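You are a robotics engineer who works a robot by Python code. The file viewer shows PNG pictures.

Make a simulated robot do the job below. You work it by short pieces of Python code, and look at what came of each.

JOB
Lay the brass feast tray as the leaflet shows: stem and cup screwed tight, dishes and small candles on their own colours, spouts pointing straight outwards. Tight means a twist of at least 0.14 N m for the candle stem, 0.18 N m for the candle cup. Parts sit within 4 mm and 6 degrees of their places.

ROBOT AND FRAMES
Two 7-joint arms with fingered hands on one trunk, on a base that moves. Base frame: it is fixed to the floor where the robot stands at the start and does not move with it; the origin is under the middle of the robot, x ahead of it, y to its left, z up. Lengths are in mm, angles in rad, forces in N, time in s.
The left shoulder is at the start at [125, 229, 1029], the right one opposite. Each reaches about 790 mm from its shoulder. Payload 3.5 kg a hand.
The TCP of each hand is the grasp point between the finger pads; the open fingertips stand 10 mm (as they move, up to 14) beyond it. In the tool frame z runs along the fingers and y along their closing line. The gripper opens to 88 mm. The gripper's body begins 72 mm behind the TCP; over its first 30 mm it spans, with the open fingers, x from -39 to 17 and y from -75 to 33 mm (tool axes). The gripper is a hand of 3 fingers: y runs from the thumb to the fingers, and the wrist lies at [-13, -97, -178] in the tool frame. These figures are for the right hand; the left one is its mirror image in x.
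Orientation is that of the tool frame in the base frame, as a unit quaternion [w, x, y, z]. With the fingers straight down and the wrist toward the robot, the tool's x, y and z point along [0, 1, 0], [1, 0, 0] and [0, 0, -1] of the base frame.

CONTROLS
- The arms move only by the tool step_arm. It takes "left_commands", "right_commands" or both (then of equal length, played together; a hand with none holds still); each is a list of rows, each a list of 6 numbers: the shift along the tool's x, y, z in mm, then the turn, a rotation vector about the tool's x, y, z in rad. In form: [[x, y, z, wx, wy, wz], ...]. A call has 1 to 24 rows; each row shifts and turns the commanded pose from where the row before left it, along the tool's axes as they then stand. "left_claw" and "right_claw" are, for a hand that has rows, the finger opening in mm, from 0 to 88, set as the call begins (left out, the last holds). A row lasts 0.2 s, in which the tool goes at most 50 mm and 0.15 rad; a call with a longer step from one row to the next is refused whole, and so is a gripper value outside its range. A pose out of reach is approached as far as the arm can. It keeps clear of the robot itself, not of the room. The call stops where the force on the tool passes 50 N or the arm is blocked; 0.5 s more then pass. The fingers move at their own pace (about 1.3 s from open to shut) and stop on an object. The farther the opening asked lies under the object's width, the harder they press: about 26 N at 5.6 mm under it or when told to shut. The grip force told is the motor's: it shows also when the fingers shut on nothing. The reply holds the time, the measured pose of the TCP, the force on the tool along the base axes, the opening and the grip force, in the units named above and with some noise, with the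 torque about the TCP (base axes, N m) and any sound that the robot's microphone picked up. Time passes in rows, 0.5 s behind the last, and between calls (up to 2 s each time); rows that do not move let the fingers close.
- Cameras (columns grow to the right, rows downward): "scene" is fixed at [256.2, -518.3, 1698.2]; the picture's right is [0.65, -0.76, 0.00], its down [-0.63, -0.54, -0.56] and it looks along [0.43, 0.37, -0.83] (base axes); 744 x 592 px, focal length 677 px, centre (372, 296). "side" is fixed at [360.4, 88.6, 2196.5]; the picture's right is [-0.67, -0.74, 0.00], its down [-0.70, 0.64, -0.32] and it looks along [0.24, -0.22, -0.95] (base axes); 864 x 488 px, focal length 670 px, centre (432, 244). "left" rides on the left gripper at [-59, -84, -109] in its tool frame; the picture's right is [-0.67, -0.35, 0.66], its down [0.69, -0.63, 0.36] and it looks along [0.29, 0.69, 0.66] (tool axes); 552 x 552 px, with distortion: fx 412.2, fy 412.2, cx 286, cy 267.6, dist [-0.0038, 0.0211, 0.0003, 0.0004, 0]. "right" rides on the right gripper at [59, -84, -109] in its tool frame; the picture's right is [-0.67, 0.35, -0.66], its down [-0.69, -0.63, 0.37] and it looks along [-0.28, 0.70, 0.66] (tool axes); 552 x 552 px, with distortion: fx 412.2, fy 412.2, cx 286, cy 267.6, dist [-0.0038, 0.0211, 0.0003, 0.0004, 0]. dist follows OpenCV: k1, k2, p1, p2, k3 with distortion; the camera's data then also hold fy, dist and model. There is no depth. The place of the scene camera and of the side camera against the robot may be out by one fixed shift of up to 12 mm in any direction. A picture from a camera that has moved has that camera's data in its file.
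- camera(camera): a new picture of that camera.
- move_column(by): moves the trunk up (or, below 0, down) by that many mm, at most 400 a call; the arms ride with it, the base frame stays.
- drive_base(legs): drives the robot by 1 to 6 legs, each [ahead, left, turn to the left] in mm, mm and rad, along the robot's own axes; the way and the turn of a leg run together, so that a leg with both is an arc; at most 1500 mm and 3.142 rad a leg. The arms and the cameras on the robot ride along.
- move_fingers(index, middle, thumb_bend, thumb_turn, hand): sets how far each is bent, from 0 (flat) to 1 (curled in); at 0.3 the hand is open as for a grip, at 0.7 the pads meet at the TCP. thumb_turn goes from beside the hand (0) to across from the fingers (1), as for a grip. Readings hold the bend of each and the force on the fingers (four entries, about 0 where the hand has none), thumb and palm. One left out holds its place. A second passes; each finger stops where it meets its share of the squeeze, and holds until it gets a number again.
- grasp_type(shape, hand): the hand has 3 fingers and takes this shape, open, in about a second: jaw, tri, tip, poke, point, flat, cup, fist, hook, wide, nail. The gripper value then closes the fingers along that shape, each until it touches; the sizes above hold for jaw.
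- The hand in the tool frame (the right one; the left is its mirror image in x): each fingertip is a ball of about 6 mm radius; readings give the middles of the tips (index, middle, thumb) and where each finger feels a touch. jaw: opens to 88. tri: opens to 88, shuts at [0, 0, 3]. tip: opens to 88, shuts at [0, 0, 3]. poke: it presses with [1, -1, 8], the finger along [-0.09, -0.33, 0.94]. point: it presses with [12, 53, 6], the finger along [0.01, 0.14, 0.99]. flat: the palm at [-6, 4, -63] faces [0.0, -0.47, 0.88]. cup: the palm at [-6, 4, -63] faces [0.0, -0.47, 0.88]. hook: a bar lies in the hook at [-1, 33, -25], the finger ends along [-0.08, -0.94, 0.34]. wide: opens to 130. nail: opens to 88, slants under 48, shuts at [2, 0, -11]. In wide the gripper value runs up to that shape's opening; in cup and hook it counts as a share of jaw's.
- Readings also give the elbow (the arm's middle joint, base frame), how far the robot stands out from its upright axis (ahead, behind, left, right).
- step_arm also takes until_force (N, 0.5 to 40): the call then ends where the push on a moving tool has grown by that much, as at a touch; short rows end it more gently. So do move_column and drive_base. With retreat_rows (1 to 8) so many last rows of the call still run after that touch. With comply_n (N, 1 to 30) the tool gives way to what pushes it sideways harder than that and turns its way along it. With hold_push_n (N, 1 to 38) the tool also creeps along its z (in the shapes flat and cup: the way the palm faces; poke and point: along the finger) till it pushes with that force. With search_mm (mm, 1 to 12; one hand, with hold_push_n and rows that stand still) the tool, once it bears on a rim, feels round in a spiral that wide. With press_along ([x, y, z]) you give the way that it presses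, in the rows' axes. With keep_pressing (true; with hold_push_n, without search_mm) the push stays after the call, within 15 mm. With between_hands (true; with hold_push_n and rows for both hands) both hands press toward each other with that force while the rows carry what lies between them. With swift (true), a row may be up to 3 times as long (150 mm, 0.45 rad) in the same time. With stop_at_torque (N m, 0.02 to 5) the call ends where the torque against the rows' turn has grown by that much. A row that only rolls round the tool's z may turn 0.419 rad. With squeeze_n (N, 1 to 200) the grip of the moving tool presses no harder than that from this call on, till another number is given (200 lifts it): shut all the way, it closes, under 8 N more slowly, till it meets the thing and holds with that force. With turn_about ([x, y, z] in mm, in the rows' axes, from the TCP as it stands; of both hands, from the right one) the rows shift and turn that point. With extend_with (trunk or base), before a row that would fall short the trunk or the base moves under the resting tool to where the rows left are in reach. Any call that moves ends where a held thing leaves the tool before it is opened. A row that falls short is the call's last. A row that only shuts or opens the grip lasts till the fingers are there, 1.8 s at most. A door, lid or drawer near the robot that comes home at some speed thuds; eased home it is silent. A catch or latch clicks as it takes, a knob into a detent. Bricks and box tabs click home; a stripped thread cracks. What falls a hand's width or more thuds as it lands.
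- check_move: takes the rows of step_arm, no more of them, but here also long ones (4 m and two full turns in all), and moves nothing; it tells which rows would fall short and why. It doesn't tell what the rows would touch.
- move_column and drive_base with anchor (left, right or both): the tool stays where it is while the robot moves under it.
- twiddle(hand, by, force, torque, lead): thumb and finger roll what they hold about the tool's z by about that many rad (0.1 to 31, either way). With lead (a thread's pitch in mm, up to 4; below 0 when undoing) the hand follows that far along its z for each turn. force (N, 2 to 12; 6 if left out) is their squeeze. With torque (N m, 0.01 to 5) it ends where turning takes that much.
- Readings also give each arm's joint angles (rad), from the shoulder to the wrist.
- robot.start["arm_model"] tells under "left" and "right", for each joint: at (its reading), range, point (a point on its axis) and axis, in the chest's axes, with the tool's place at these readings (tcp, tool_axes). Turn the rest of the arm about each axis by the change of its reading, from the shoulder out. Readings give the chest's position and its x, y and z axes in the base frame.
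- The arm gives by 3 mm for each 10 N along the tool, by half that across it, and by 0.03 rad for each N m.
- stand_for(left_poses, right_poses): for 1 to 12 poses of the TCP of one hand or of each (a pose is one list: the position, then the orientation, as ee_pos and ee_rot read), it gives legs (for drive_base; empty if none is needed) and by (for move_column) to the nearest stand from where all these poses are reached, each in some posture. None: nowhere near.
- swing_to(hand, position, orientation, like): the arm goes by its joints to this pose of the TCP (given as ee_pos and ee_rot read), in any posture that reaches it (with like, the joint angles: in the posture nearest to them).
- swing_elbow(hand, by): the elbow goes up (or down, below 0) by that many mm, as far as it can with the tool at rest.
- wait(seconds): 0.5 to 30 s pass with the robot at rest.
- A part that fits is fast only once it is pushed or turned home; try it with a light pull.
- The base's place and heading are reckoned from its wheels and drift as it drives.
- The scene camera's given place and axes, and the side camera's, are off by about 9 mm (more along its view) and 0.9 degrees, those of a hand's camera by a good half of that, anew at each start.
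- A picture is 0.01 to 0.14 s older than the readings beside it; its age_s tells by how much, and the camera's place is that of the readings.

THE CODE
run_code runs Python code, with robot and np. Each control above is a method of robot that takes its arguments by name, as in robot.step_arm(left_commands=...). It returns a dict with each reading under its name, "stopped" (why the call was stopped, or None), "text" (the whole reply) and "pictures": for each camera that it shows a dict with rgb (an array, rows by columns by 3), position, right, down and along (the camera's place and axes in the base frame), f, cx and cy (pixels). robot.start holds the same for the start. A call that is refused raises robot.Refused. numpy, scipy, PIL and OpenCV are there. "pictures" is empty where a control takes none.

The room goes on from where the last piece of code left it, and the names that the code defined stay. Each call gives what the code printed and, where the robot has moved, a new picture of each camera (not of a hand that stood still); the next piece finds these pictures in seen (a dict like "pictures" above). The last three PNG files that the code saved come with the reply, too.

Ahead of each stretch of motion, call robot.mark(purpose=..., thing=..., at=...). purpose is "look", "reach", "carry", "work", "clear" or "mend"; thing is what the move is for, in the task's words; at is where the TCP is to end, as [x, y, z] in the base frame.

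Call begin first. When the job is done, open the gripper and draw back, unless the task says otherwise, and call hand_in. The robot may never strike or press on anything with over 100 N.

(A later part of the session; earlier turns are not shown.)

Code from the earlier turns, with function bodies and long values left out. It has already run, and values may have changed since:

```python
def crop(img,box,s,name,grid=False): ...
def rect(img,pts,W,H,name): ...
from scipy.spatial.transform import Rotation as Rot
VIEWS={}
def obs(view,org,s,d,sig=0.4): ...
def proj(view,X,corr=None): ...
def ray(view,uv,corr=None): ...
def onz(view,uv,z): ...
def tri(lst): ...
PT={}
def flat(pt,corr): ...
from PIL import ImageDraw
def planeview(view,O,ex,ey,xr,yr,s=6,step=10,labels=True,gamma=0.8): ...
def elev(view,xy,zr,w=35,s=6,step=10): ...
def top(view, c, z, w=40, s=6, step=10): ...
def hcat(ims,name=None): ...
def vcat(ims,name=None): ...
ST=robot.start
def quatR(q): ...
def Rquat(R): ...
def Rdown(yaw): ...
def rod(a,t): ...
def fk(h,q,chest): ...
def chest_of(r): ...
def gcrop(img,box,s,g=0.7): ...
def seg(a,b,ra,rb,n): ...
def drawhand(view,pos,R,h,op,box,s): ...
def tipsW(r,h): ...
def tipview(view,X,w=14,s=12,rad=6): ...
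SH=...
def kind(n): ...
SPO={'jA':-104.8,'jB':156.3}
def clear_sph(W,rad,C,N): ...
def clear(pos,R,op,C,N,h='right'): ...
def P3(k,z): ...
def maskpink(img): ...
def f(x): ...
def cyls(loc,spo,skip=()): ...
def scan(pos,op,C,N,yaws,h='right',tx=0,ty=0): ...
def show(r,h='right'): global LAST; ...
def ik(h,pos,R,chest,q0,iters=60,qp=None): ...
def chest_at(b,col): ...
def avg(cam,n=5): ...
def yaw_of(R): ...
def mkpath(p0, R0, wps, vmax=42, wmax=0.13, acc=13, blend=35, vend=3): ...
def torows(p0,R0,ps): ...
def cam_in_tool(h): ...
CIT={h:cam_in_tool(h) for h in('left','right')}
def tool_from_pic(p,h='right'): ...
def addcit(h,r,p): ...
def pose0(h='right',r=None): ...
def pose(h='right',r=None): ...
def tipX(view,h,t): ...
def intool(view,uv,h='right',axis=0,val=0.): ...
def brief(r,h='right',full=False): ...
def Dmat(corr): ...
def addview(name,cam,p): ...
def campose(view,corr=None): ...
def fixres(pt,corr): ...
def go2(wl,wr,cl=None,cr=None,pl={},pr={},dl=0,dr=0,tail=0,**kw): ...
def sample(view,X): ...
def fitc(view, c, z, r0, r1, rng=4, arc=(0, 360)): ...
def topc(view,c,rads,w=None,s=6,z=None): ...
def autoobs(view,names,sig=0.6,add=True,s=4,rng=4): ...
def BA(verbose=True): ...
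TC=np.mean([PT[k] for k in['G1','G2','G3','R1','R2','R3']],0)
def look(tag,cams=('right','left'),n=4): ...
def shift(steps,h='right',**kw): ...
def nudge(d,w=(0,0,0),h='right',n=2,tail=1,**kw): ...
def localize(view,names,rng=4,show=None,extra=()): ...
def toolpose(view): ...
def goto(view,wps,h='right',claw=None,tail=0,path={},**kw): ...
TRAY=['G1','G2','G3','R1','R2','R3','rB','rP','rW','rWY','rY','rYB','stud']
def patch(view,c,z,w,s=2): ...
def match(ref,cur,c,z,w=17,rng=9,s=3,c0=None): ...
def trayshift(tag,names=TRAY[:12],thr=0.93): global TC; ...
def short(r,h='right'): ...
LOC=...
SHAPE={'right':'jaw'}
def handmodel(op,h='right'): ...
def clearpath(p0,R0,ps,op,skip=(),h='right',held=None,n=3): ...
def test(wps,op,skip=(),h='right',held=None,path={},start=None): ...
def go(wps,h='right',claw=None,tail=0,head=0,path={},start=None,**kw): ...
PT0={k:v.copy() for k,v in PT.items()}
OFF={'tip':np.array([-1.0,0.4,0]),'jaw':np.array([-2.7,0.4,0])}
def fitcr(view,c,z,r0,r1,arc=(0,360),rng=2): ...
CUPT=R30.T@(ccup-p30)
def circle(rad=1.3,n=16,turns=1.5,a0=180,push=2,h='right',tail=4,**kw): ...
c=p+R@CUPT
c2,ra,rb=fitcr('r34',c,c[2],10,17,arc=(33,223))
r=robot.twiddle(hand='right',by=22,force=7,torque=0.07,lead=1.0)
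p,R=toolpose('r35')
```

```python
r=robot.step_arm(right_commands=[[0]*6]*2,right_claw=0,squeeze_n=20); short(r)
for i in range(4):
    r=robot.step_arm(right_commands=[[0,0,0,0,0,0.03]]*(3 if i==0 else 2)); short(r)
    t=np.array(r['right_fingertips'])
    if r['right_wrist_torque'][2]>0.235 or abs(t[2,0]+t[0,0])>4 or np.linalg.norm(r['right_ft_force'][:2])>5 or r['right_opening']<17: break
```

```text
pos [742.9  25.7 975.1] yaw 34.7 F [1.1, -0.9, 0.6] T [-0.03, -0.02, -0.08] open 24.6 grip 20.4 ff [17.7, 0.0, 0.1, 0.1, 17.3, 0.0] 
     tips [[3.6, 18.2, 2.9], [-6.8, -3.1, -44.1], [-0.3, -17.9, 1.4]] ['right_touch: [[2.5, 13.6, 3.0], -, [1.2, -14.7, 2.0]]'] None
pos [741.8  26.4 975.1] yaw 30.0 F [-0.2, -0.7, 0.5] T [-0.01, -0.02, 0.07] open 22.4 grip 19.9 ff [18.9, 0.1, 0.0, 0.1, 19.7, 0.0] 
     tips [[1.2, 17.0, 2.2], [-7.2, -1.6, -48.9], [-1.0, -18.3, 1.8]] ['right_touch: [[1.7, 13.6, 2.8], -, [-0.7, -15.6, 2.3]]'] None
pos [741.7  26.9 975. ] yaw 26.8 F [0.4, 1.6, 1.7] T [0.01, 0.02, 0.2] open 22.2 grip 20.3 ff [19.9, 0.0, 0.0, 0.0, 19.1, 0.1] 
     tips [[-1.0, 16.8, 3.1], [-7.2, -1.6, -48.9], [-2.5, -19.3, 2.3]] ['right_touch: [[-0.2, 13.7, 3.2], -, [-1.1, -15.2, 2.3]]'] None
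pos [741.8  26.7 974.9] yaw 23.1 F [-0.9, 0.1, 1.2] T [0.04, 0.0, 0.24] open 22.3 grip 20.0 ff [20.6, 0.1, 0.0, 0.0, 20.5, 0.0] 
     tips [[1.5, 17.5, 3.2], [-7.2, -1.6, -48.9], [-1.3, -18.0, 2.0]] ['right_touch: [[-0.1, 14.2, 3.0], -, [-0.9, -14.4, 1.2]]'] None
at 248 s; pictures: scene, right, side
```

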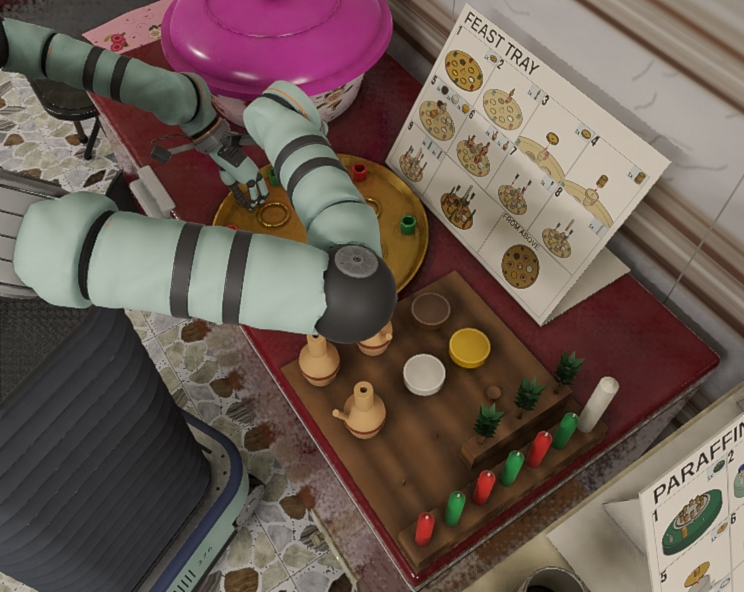

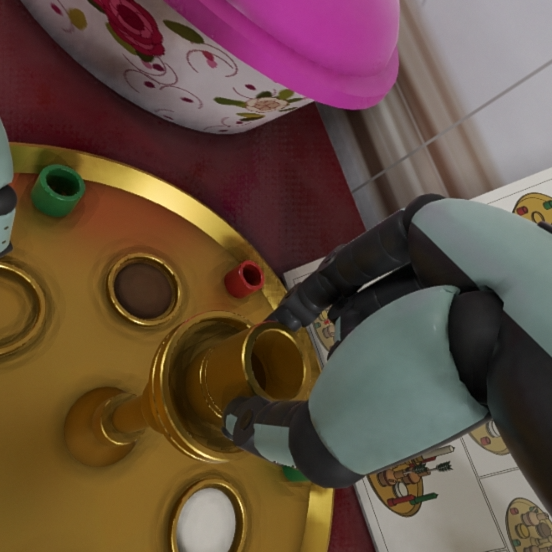

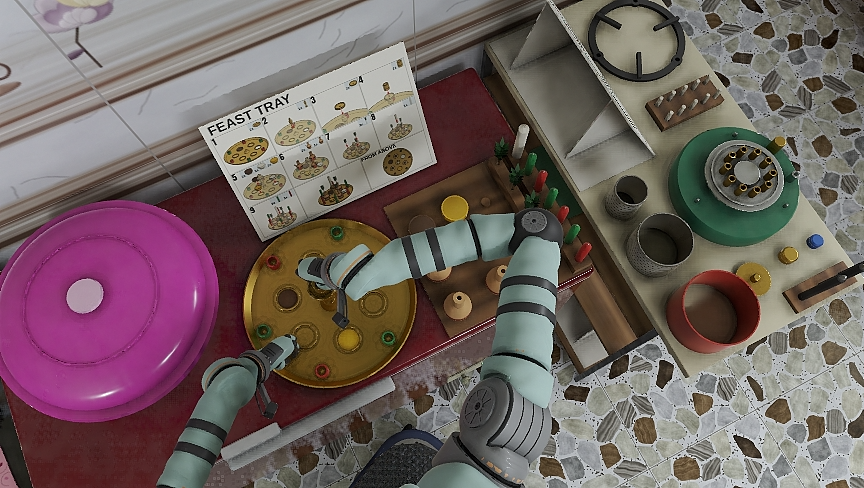

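```python
r=robot.step_arm(right_commands=[[0,0,0,0,0,0.03],[0]*6,[0]*6]); short(r); print([l for l in r['text'].split('\n') if 'mean' in l])
```

```text
pos [741.8  26.7 975.9] yaw 21.5 F [0.7, 3.5, 0.1] T [0.03, -0.01, 0.21] open 22.3 grip 19.6 ff [19.4, 0.0, 0.0, 0.1, 15.5, 0.0] 
     tips [[1.5, 17.5, 3.2], [-7.2, -1.6, -48.9], [3.6, -18.1, 1.6]] ['right_touch: [[-0.4, 13.6, 2.5], -, [2.6, -14.1, 1.8]]'] None
['left_mean force: [0.27, -0.89, 8.4]', 'right_mean force: [0.84, 2.06, 1.31]']
at 249 s; pictures: scene, side
```

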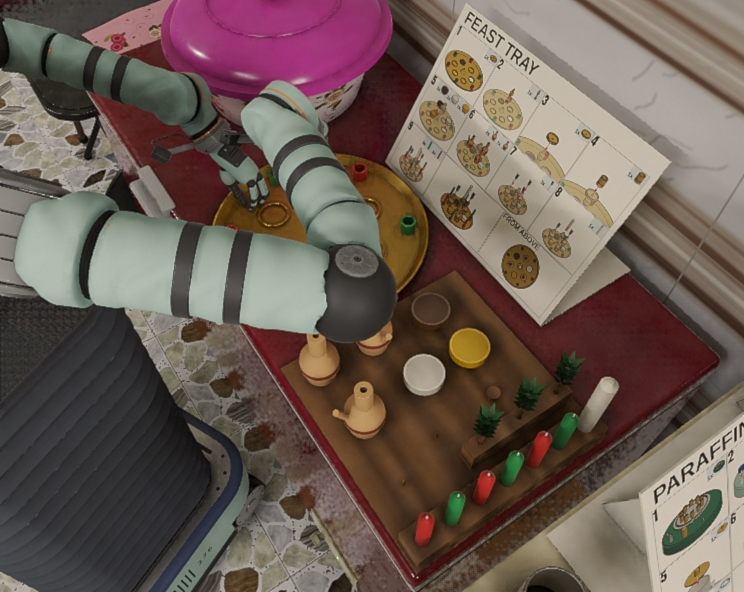

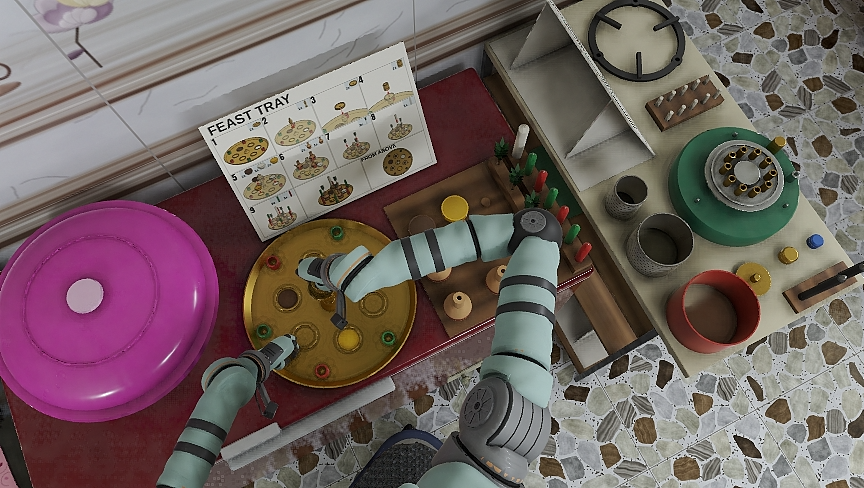

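```python
look('36',['right']); localize('r36',['G1','R1','rB']); p,R=toolpose('r36'); print(p)
r=go([(p+[0,0,24],None)],start=(p,R),claw=46,head=2,path=dict(vmax=10,acc=6))
r=robot.grasp_type(shape='jaw',hand='right'); SHAPE['right']='jaw'
look('37',['right']); localize('r37',['G1','R1','rB']); p,R=toolpose('r37'); print(p)
c2,ra,rb=fitcr('r37',TC,981.3,10,17,arc=(0,330)); print('cup top',c2,ra,rb)
Rg=Rdown(30); tg=np.r_[c2[:2],0]-Rg@OFF['jaw']
r=go([(tg+[0,0,973],Rg)],start=(p,R),claw=44,path=dict(vmax=7,acc=4,vend=1.5),tail=1)
look('38',['right']); localize('r38',['G1','R1','rB']); p,R=toolpose('r38'); print(p,tg,R.T@(c2-p))
```

```text
loc r36 [0.1 0.4 0.1] [0.02, -0.01, 0.01] res px [0.1 0.2 0.2]
[741.4  27.5 975.9]
right t 251.3 pos [ 741.8   25.9 1001.3] yaw 21.1 tilt [0.2 0.2] F [-0.2, -0.5, 0.0] T [-0.01, 0.02, -0.03] open 45.6 grip 0.1 stopped: None
   tips [[-0.7, 29.1, 3.2], [-7.2, -2.6, -40.3], [0.9, -30.4, 2.1]] ff [0.1, 0.1, 0.0, 0.1, 0.0, 0.1] q [0.75, 1.32, -0.81, 2.16, 1.23, -1.27, 1.27] elbow [510.3, -266.8, 1195.9]
   > left_still pressing with: 9
   > left_touch: [[-7.9, 7.6, 10.0], [5.3, 6.3, 9.6], [-3.3, -11.7, 9.6]]
   > right joints allow a turn about the tool's z of: [1.047, -2.443]
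loc r37 [-0.4 -0.1 -0.5] [-0.01, 0.03, 0.01] res px [0.2 0.2 0. ]
[ 741.1   26.1 1000.8]
cup top [742.3  25.9 981.3] 11.349999999999996 15.049999999999983
right t 254.2 pos [741.9  30.1 973.6] yaw 30.2 tilt [-0.4  0.2] F [-0.3, -0.2, 0.8] T [0.02, 0.0, -0.01] open 42.7 grip 0.0 stopped: None
   tips [[5.4, 26.9, 4.1], [-9.2, 28.0, 3.2], [0.2, -27.6, 3.0]] ff [0.0, 0.0, 0.0, 0.1, 0.0, 0.0] q [0.7, 1.3, -0.83, 2.1, 1.23, -1.11, 1.01] elbow [506.2, -269.5, 1182.6]
   > left_still pressing with: 9
   > left_touch: [-, -, [-3.0, -11.2, 9.8]]
   > right joints allow a turn about the tool's z of: [1.222, -4.887]
loc r38 [-0.7 -1.5 -0. ] [-0.04, 0.03, -0.06] res px [0.1 0.6 0.3]
[741.1  28.4 973.5] [740.6  28.    0. ] [-2.8 -0.2 -7.8]
at 254 s; pictures: scene, right, side
```

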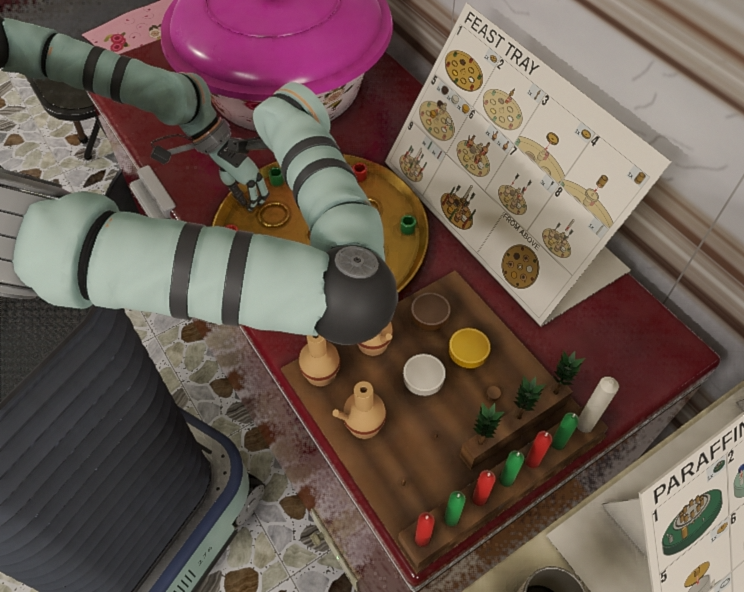

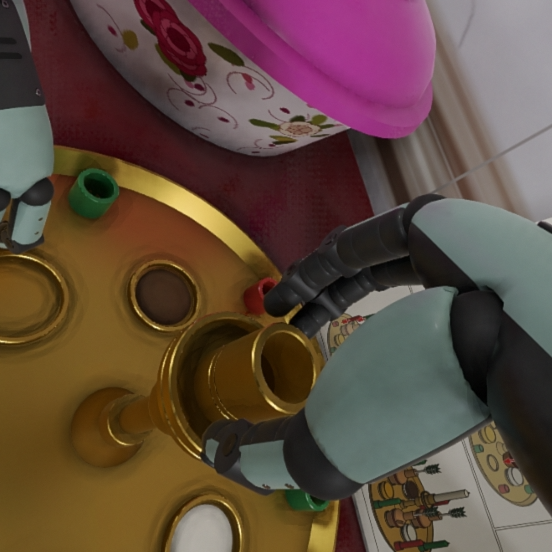

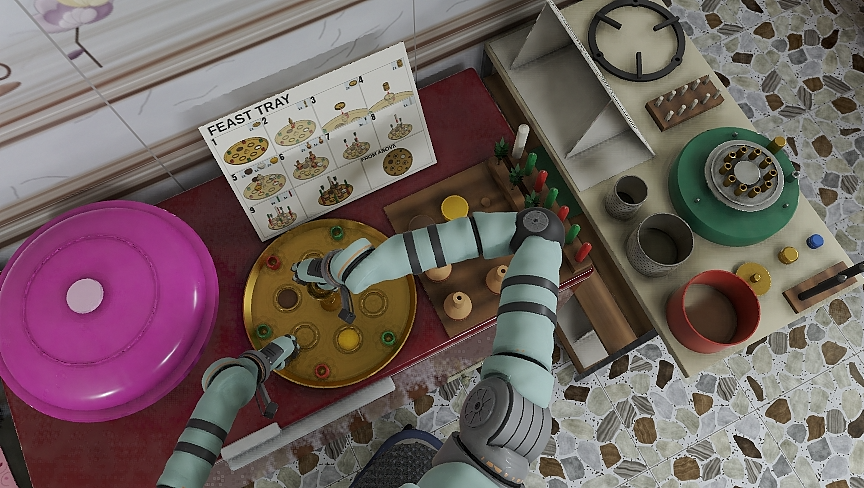

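```python
r=robot.step_arm(right_commands=[[-1.8,-1.2,0,0,0,0]]+[[0]*6]*6,right_claw=0,squeeze_n=23); short(r)
for i in range(5):
    r=robot.step_arm(right_commands=[[0,0,0,0,0,0.035]]*(3 if i==0 else 2 if r['right_wrist_torque'][2]<0.21 else 1)); short(r)
    t=np.array(r['right_fingertips'])
    if r['right_wrist_torque'][2]>0.265 or abs(t[2,0])>3.8 or np.linalg.norm(r['right_ft_force'][:2])>5 or r['right_opening']<18: break
```

```text
pos [740.8  26.3 971.2] yaw 30.2 F [-1.4, 3.3, 0.2] T [0.02, 0.01, 0.04] open 20.2 grip 23.7 ff [15.2, 7.7, 0.0, 0.0, 21.3, 0.1] 
     tips [[7.7, 15.9, 2.7], [-8.7, 16.7, 3.0], [-0.9, -17.1, 2.2]] ['right_touch: [[5.7, 13.4, 2.5], [-8.2, 13.6, 3.3], [0.4, -13.7, 1.2]]'] None
pos [741.4  27.  972.9] yaw 24.1 F [-2.6, 5.6, 0.8] T [0.06, -0.02, 0.15] open 19.9 grip 22.9 ff [16.1, 8.3, 0.1, 0.0, 18.9, 0.1] 
     tips [[7.8, 14.8, 3.4], [-8.9, 17.9, 3.5], [0.4, -17.1, 1.4]] ['right_touch: [[4.7, 13.1, 2.4], [-8.3, 14.8, 3.7], [-1.1, -14.5, 1.7]]'] None
at 257 s; pictures: scene, right, side
```

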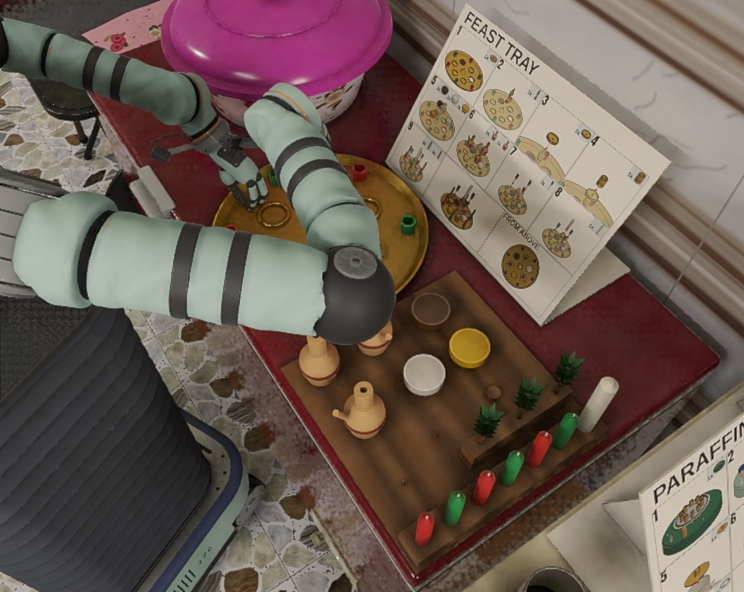

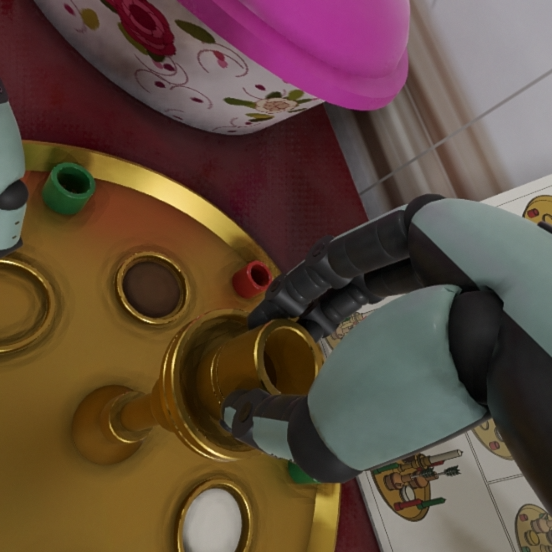

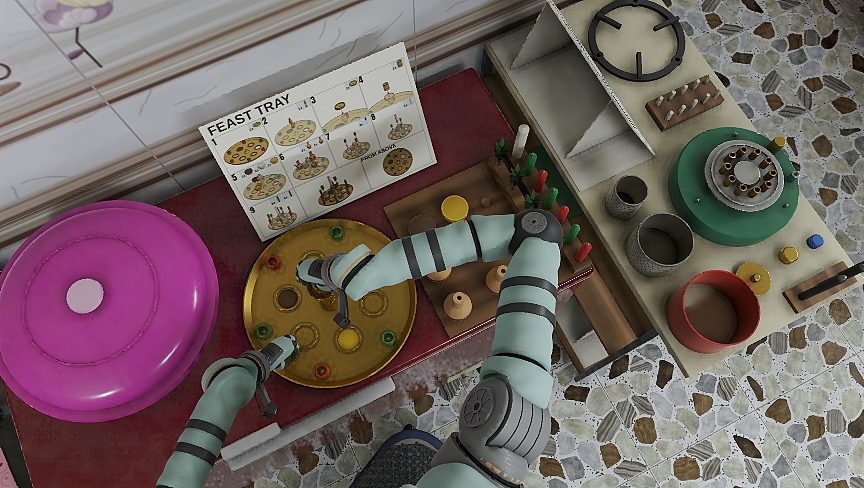

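```python
for i in range(4):
    Ft=pose0('right',r)[1].T@np.array(r['right_ft_force']); dx=float(np.clip((Ft[0]-2.5)*0.12,0,0.45))
    r=robot.step_arm(right_commands=[[dx,0,0,0,0,0.03]]*(2 if r['right_wrist_torque'][2]<0.22 else 1)); short(r)
    t=np.array(r['right_fingertips'])
    if r['right_wrist_torque'][2]>0.265 or abs(t[2,0])>3.8 or np.linalg.norm(r['right_ft_force'][:2])>8.5 or r['right_opening']<17: break
```

```text
pos [739.   29.3 972.5] yaw 20.8 F [-1.8, 4.1, -0.3] T [0.01, -0.01, 0.16] open 19.2 grip 22.9 ff [15.1, 8.4, 0.1, 0.0, 18.7, 0.0] 
     tips [[7.8, 14.8, 3.4], [-9.9, 18.1, 3.5], [0.4, -17.1, 1.4]] ['right_touch: [[4.9, 13.2, 2.7], [-9.2, 15.3, 3.3], [-1.1, -13.0, 1.7]]'] None
pos [739.2  29.7 972.5] yaw 17.8 F [-0.4, 6.3, 0.3] T [0.03, 0.07, 0.2] open 19.0 grip 23.3 ff [16.3, 9.4, 0.0, 0.0, 19.2, 0.0] 
     tips [[6.5, 14.2, 2.4], [-9.1, 18.0, 2.9], [0.4, -17.1, 1.4]] ['right_touch: [[5.4, 12.1, 3.5], [-9.4, 15.4, 3.6], [-1.0, -13.1, 2.7]]'] None
pos [741.4  29.9 973.1] yaw 14.0 F [-0.9, 5.8, 0.1] T [0.05, -0.02, 0.24] open 19.0 grip 22.9 ff [16.0, 9.9, 0.0, 0.1, 18.9, 0.0] 
     tips [[6.5, 14.2, 2.4], [-8.7, 18.8, 2.8], [0.6, -15.8, 1.9]] ['right_touch: [[5.7, 11.9, 2.4], [-9.1, 14.0, 3.2], [0.0, -12.8, 1.6]]'] None
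pos [741.2  30.3 973. ] yaw 12.5 F [-0.9, 6.4, 0.8] T [0.0, 0.0, 0.21] open 19.0 grip 22.9 ff [16.0, 9.9, 0.1, 0.1, 18.9, 0.1] 
     tips [[6.5, 14.2, 2.4], [-8.7, 18.8, 2.8], [0.6, -15.8, 1.9]] ['right_touch: [[5.3, 12.0, 3.0], [-8.9, 15.6, 2.8], [-1.1, -13.2, 2.0]]'] None
at 260 s; pictures: scene, right, side
```

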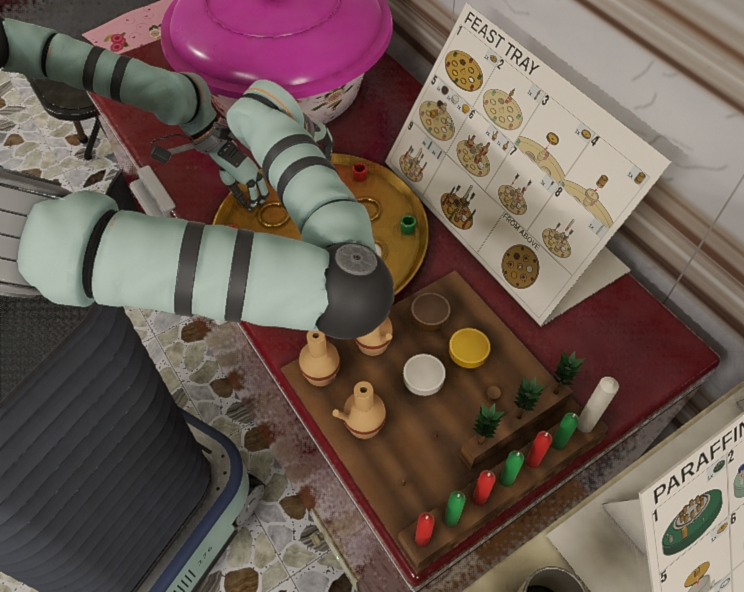

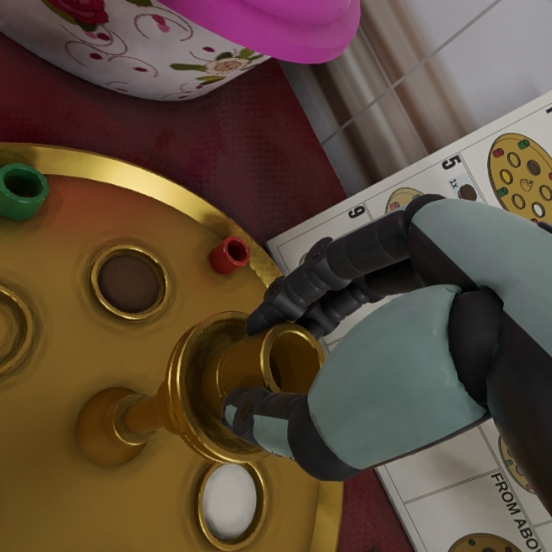

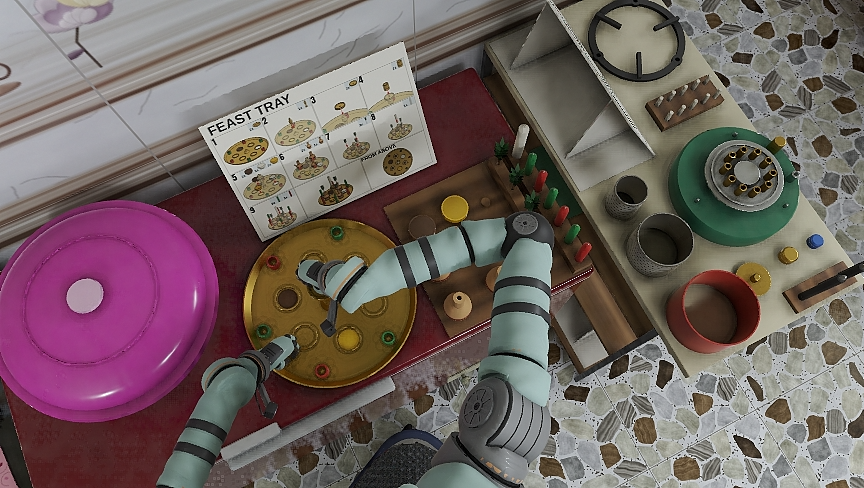

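```python
r=robot.step_arm(right_commands=[[0,0,0,0,0,0.04]]*4,stop_at_torque=0.05); brief(r); print([k for k in r if k not in ST])
```

```text
right t 261.7 pos [739.8  31.6 972.7] yaw 3.3 tilt [-0.3  0.2] F [5.4, 12.3, 0.1] T [0.03, 0.02, 0.17] open 19.0 grip 22.2 stopped: None
   tips [[7.0, 12.6, 3.1], [-8.7, 18.8, 2.8], [5.3, -14.6, 2.7]] ff [14.2, 10.5, 0.0, 0.0, 14.0, 0.0] q [0.73, 1.19, -0.85, 2.17, 1.12, -1.58, 1.73] elbow [521.9, -246.9, 1167.3]
   > left_still pressing with: 9
   > left_touch: [-, -, [-3.0, -10.9, 10.4]]
   > right_touch: [[4.9, 11.3, 3.2], [-8.4, 14.6, 2.9], [1.8, -10.8, 2.7]]
   > right joints allow a turn about the tool's z of: [0.698, -5.236]
['left_still pressing with', 'left_touch', 'right_touch', "right joints allow a turn about the tool's z of"]
at 262 s; pictures: scene, right, side
```

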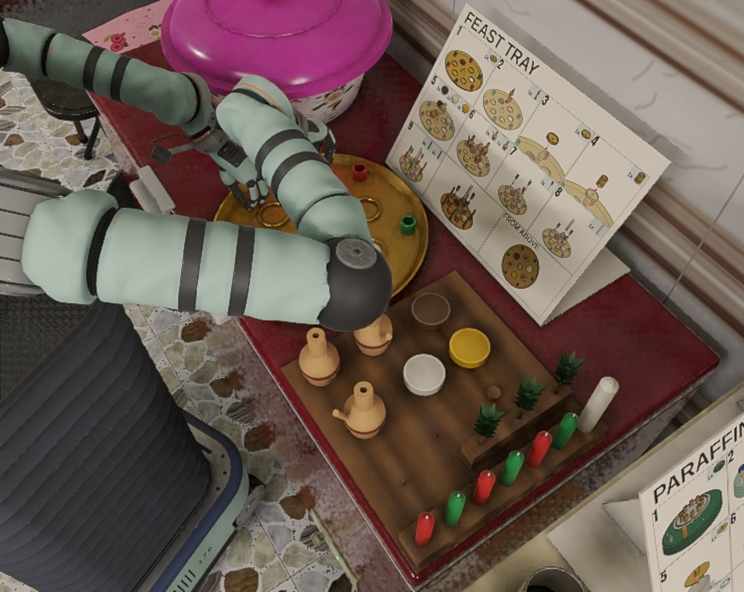

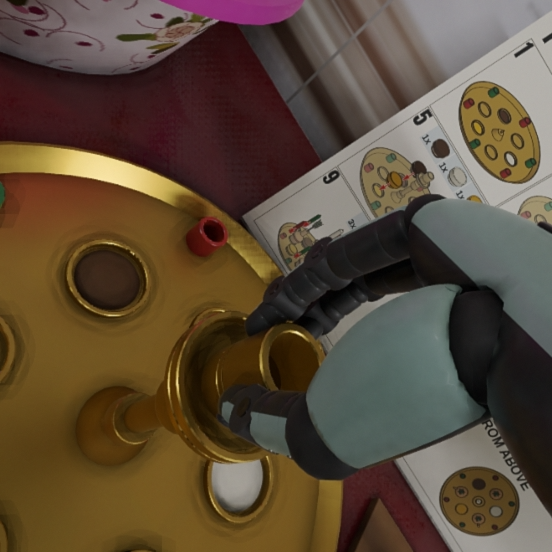

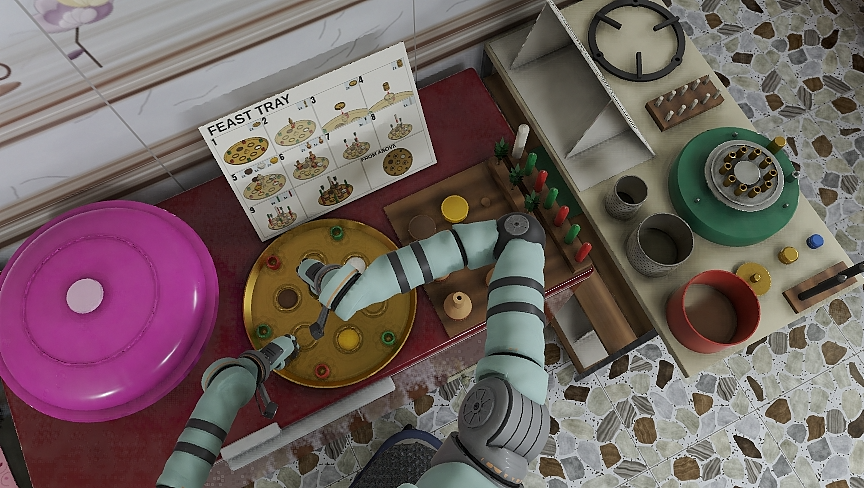

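```python
robot.mark(purpose="clear",thing="candle cup",at=[741,28,1020])
r=robot.step_arm(right_commands=[[0]*6],right_claw=60); brief(r)
look('39',['right','scene','side']); trayshift('39',thr=0.8)
LOC['stem']=np.r_[TC[:2],841.]; LOC['pan']=np.r_[TC[:2],942.]; LOC['cup']=np.r_[TC[:2],946.5]
def fakeview(h,p,R):
    V=dict(VIEWS['l6' if h=='left' else 'r6']); V['pos']=p+R@CIT[h][0]; V['R']=R@CIT[h][1]; V['name']='fake'; return V
keys={k:PT[k] for k in TRAY[:6]}; keys.update(cup=np.r_[TC[:2],985],top=np.r_[TC[:2],1110],jP=P3('rP',1030),jB=P3('rYB',1030),jA=P3('rWY',1030),G1t=P3('G1',960),R1t=P3('R1',960),R3t=P3('R3',960),G3t=P3('G3',960))
ims=[]
for pos,psi,pit in[([640,330,950],-60,25),([640,330,950],-65,35),([650,340,940],-55,35)]:
    R=Rdown(psi)@Rot.from_rotvec([-np.radians(pit),0,0]).as_matrix(); V=fakeview('left',np.array(pos,float),R)
    im=gcrop(VIEWS['l6']['rgb'],(0,0,552,552),1); d=ImageDraw.Draw(im)
    for k,X in keys.items():
        u=proj(V,X); d.text(tuple(u),k,fill='cyan'); d.ellipse([u[0]-2,u[1]-2,u[0]+2,u[1]+2],fill='cyan')
    ims.append(im); print(R[:,2],V['pos'],np.array(pos)+R@[13,-97,-178])
hcat(ims,'a.png')
```

```text
right t 263.4 pos [740.   31.1 972. ] yaw 3.2 tilt [-0.2  0.2] F [0.0, 0.1, -0.2] T [0.0, -0.02, 0.01] open 59.7 grip 0.1 stopped: None
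   tips [[5.1, 36.5, 3.2], [-8.9, 36.1, 3.6], [-0.3, -37.5, 2.8]] ff [0.1, 0.1, 0.0, 0.1, 0.1, 0.1] q [0.74, 1.19, -0.85, 2.17, 1.13, -1.58, 1.73] elbow [521.9, -246.9, 1167.3]
   > left_mean force: [-0.32, -2.28, 9.25]
   > left_still pressing with: 9
   > left_touch: [-, -, [-2.2, -10.0, 9.7]]
   > right_mean force: [4.85, 4.02, 0.04]
   > right joints allow a turn about the tool's z of: [0.698, -5.236]
tray shift [ 0.3 -5.2] turn -0.39 rms 0.15 ['scG2', 'sdG3', 'sdR1', 'sdR3', 'sdrB', 'sdrY'] centre [741.   24.3 847.2]
[ 0.2 -0.4 -0.9] [ 528.   407.  1013.5] [ 569.7  477.8 1070.3]
[ 0.2 -0.5 -0.8] [531.2 424.7 991.2] [ 575.1  500.  1040.2]
[ 0.3 -0.5 -0.8] [526.4 414.4 981.2] [ 556.5  496.2 1030.2]
at 263 s; pictures: scene, right, side, a.png
```

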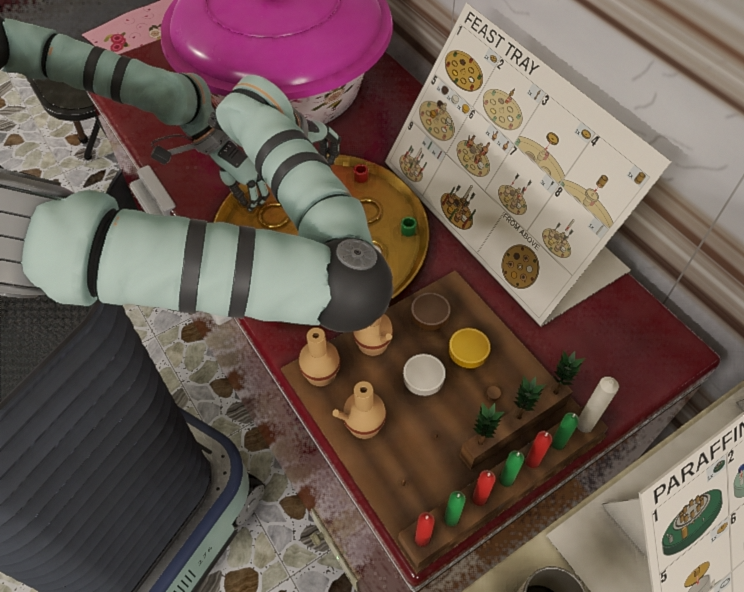

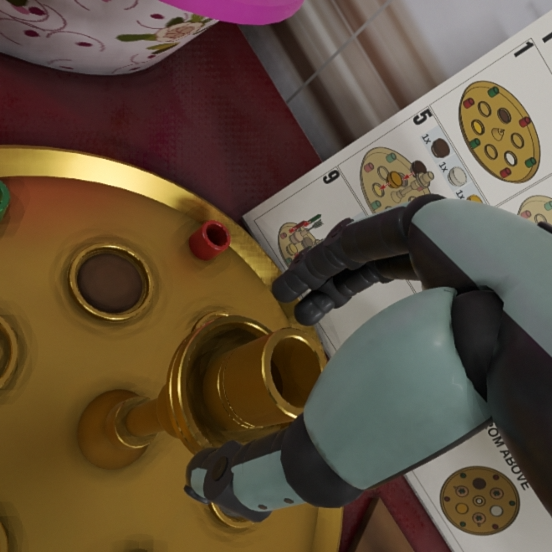

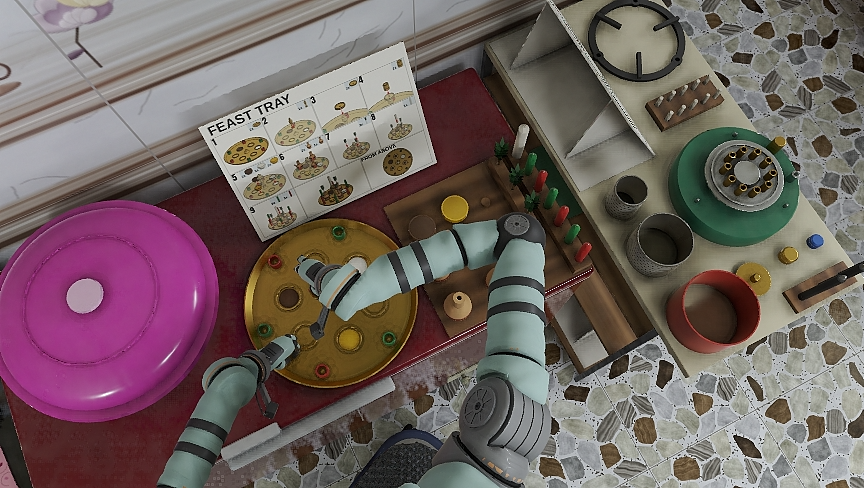

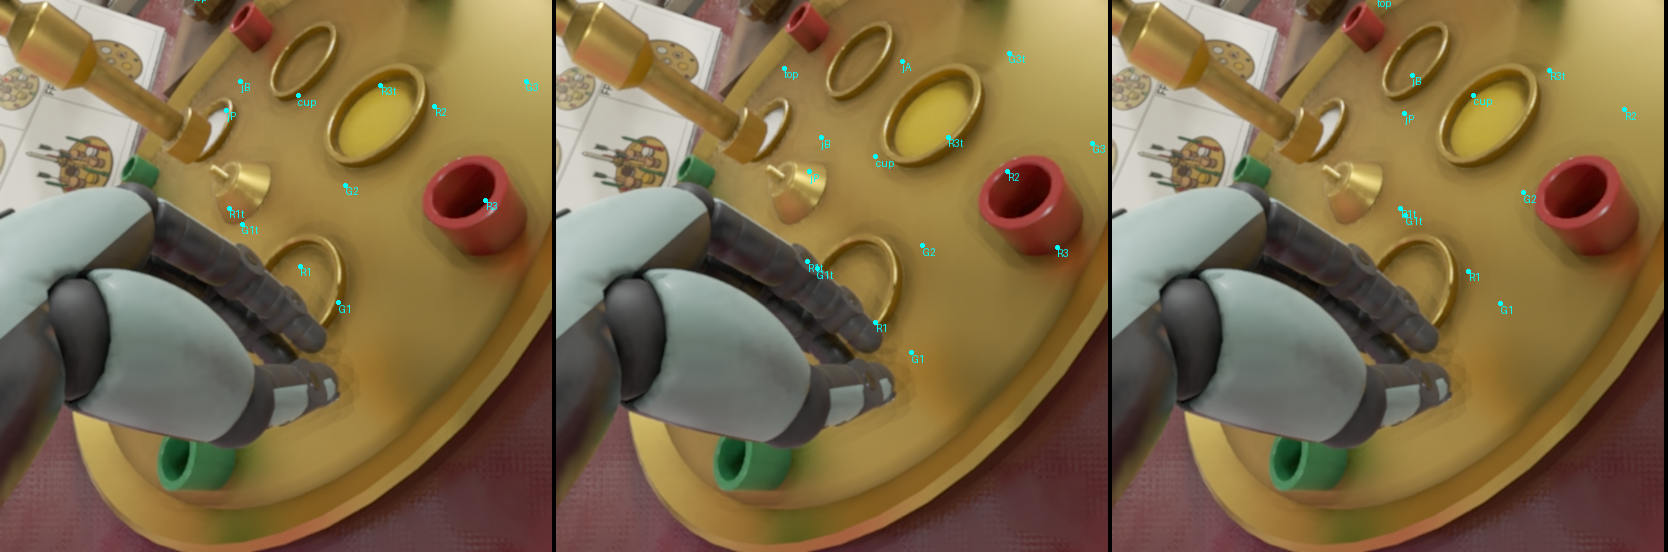

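```python
SH['dish']=[(29.5,0,27)]
def scan2(pos,op,skip,yaws,extra=None):
    loc=dict(LOC); loc.update(extra or {}); C,N=cyls(loc,SPO,skip)
    print(' '.join('%d:%d(%s)'%(y,c[0],c[1]) for y in yaws for c in[clear(pos,Rdown(y),op,C,N)]))
ZF=825.3
for d,rg,sk in[('dB','rB',[]),('dW','rW',['dB']),('dY','rY',['dB','dW'])]:
    print(d); scan2(LOC[d]+[0,0,24],70,[d]+sk,range(-75,76,10)); scan2(P3(rg,ZF+24),70,[d],range(-75,76,10))
hcat([elev('r22',PT['dY'],(770,900),40,5,10),elev('r1',PT['dW'],(790,900),40,5,10),elev('r1',PT['dB'],(790,900),40,5,10),elev('l6',PT0['rY'],(805,850),35,7,5)],'a.png')
```

```text
dB
-75:5(dY) -65:9(dY) -55:15(jA) -45:12(jA) -35:10(jA) -25:11(jA) -15:15(jA) -5:20(jA) 5:16(jA) 15:15(jA) 25:18(jA) 35:25(dY) 45:18(dY) 55:13(dY) 65:8(dY) 75:6(dY)
-75:-16(pot) -65:-12(pot) -55:0(pot) -45:16(pot) -35:21(R1) -25:12(pan) -15:4(pan) -5:-4(pan) 5:-9(pan) 15:-17(cup) 25:-21(cup) 35:-21(cup) 45:-18(cup) 55:-13(cup) 65:-10(cup) 75:-15(cup)
dW
-75:0(jAsp) -65:2(jAsp) -55:7(jAsp) -45:7(dY) -35:3(dY) -25:1(dY) -15:2(dY) -5:1(dY) 5:2(dY) 15:5(dY) 25:11(dY) 35:16(jB) 45:15(s1) 55:10(s1) 65:9(s1) 75:4(jAsp)
-75:-18(cup) -65:-13(cup) -55:-10(cup) -45:-15(cup) -35:-11(cup) -25:-3(pan) -15:6(pan) -5:20(pan) 5:20(G2) 15:23(G2) 25:24(R2) 35:22(R2) 45:21(R2) 55:23(R2) 65:27(R2) 75:32(stem)
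dY
-75:45(jA) -65:44(jA) -55:45(jA) -45:35(jA) -35:23(jA) -25:18(jA) -15:20(jA) -5:29(jA) 5:35(s1) 15:25(s1) 25:19(s1) 35:18(s2) 45:11(s2) 55:9(s2) 65:8(s1) 75:1(s1)
-75:23(R3) -65:25(R3) -55:29(R3) -45:32(stem) -35:28(stem) -25:26(stem) -15:27(stem) -5:25(stem) 5:25(stem) 15:28(stem) 25:27(G3) 35:23(G3) 45:21(G3) 55:21(G3) 65:24(G3) 75:26(R3)
at 263 s; pictures: a.png
```

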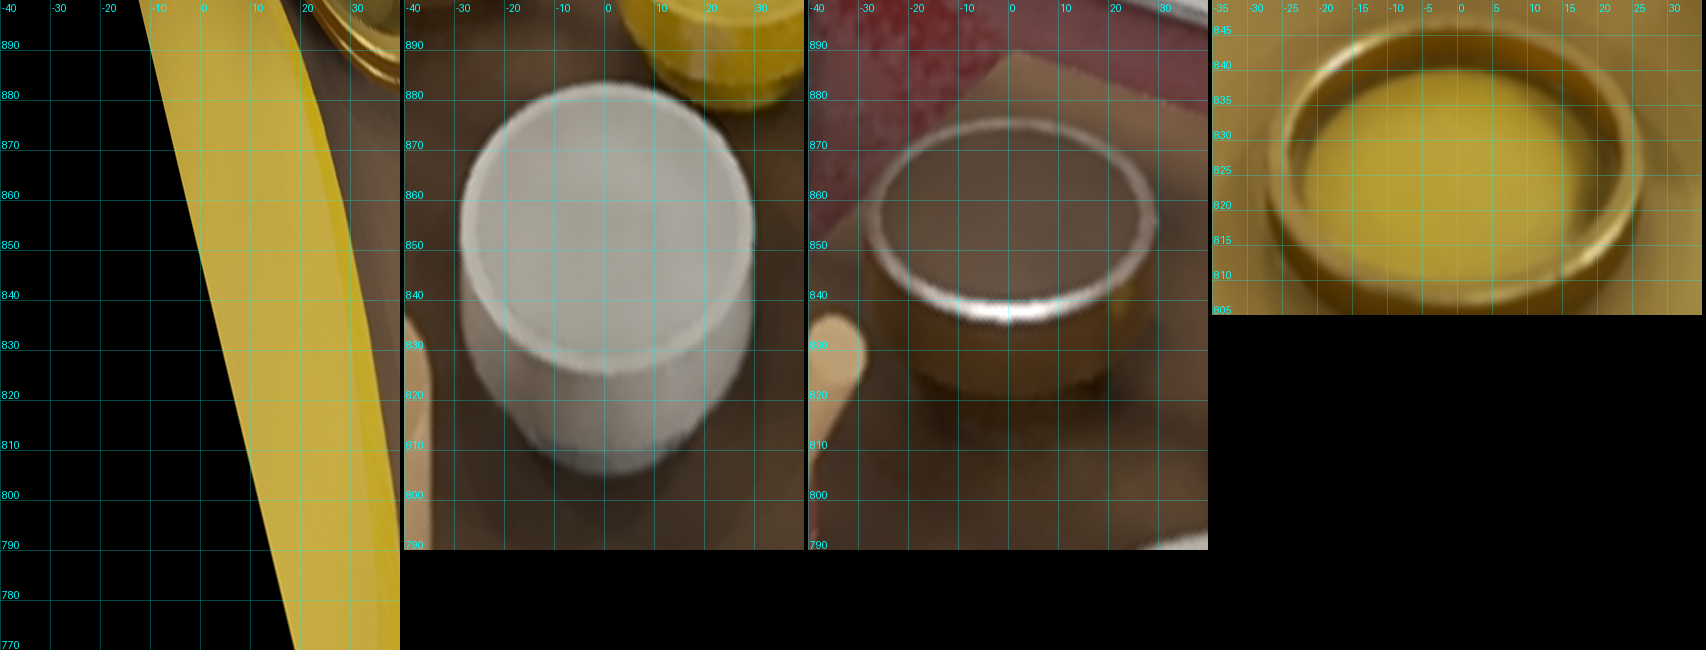

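```python
RL=Rdown(-63)@Rot.from_rotvec([-np.radians(30),0,0]).as_matrix(); PL=np.array([640,330,950.])
localize('r39',['R1','rB']); p,R=toolpose('r39')
Rg=Rdown(-5); tg=np.r_[PT['dB'][:2],0]-Rg@OFF['jaw']
wr=[(p+[0,-3,50],None,30),(tg+[0,10,1000],Rg,60),(tg+[0,0,890],None)]
wl=[([700,175,885],None,30),(PL,RL)]
print(clearpath(p,R,mkpath(p,R,wr),70,skip=['dB'])); a=pose('left'); print(robot.check_move(left_commands=torows(*a,mkpath(*a,wl)))['text'])
robot.mark(purpose="reach",thing="brown dish",at=[float(tg[0]),float(tg[1]),854])
r=go2(wl,wr,cr=72,pl=dict(vmax=25,acc=8),pr=dict(vmax=36,acc=9,vend=1.5),tail=1)
look('40',['right','left','scene','side']); trayshift('40',thr=0.8)
im=localize('r40',['dB']); print(toolpose('r40')[0],tg)
im2=localize('l40',['G1','R3','R1','rY','rYB','rB'],rng=6)
vcat([im,im2],'a.png')
```

```text
loc r39 [-0.1 -0.3  0. ] [-0.01, 0.0, -0.0] res px [0.1 0.1]
(np.float64(17.5), 'pan', 'sph21', 'row', 0)
every row is in reach
left fingertips at the last pose, as now bent (base frame): [[639.0, 322.0, 946.0], [652.0, 328.0, 947.0], [638.0, 337.0, 940.0]]
left t 267.3 pos [638.  331.2 945.2] yaw -63.2 tilt [ 13.2 -26.5] F [0.4, -0.4, 0.1] T [-0.02, -0.01, 0.0] open 4.3 grip 0.1 stopped: None
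   tips [[-5.5, 7.7, 3.2], [8.8, 8.7, 2.9], [0.2, -9.2, 2.9]] ff [0.0, 0.1, 0.1, 0.1, 0.0, 0.1] q [0.72, 1.01, -1.08, 1.96, 1.89, -0.34, -0.72] elbow [371.8, 689.0, 1116.7]
   > left joints allow a turn about the tool's z of: [6.283, 0.0]
   > right joints allow a turn about the tool's z of: [1.396, -0.175]
right t 267.3 pos [ 728.4 -218.4  892.5] yaw -5.4 tilt [-0.1 -0.3] F [-0.1, -0.4, 0.3] T [0.02, 0.01, 0.01] open 71.0 grip 0.1 stopped: None
   tips [[4.9, 42.0, 3.2], [-9.5, 41.6, 3.6], [0.0, -43.6, 3.2]] ff [0.1, 0.1, 0.0, 0.0, 0.0, 0.1] q [0.21, 1.62, -0.76, 1.86, 0.84, -0.65, 1.38] elbow [414.0, -317.8, 1234.8]
   > left joints allow a turn about the tool's z of: [6.283, 0.0]
   > right joints allow a turn about the tool's z of: [1.396, -0.175]
tray shift [ 0.4 -5.1] turn -0.40 rms 0.27 ['scG1', 'scG2', 'scR3', 'scrY', 'scrYB', 'sdG2', 'sdG3', 'sdR1', 'sdR2', 'sdR3', 'sdrB', 'sdrW', 'sdrY'] centre [741.1  24.4 847.2]
loc r40 [-0.6  0.5 -0.4] [0.02, 0.02, -0.0] res px [0.1]
[ 727.8 -217.9  892.1] [ 728.9 -215.7    0. ]
loc l40 [ 1.3 -1.1 -0.6] [0.03, -0.01, -0.03] res px [0.5 0.6 0.6 0.4 0.5 0.3]
at 267 s; pictures: scene, right, left, side, a.png
```

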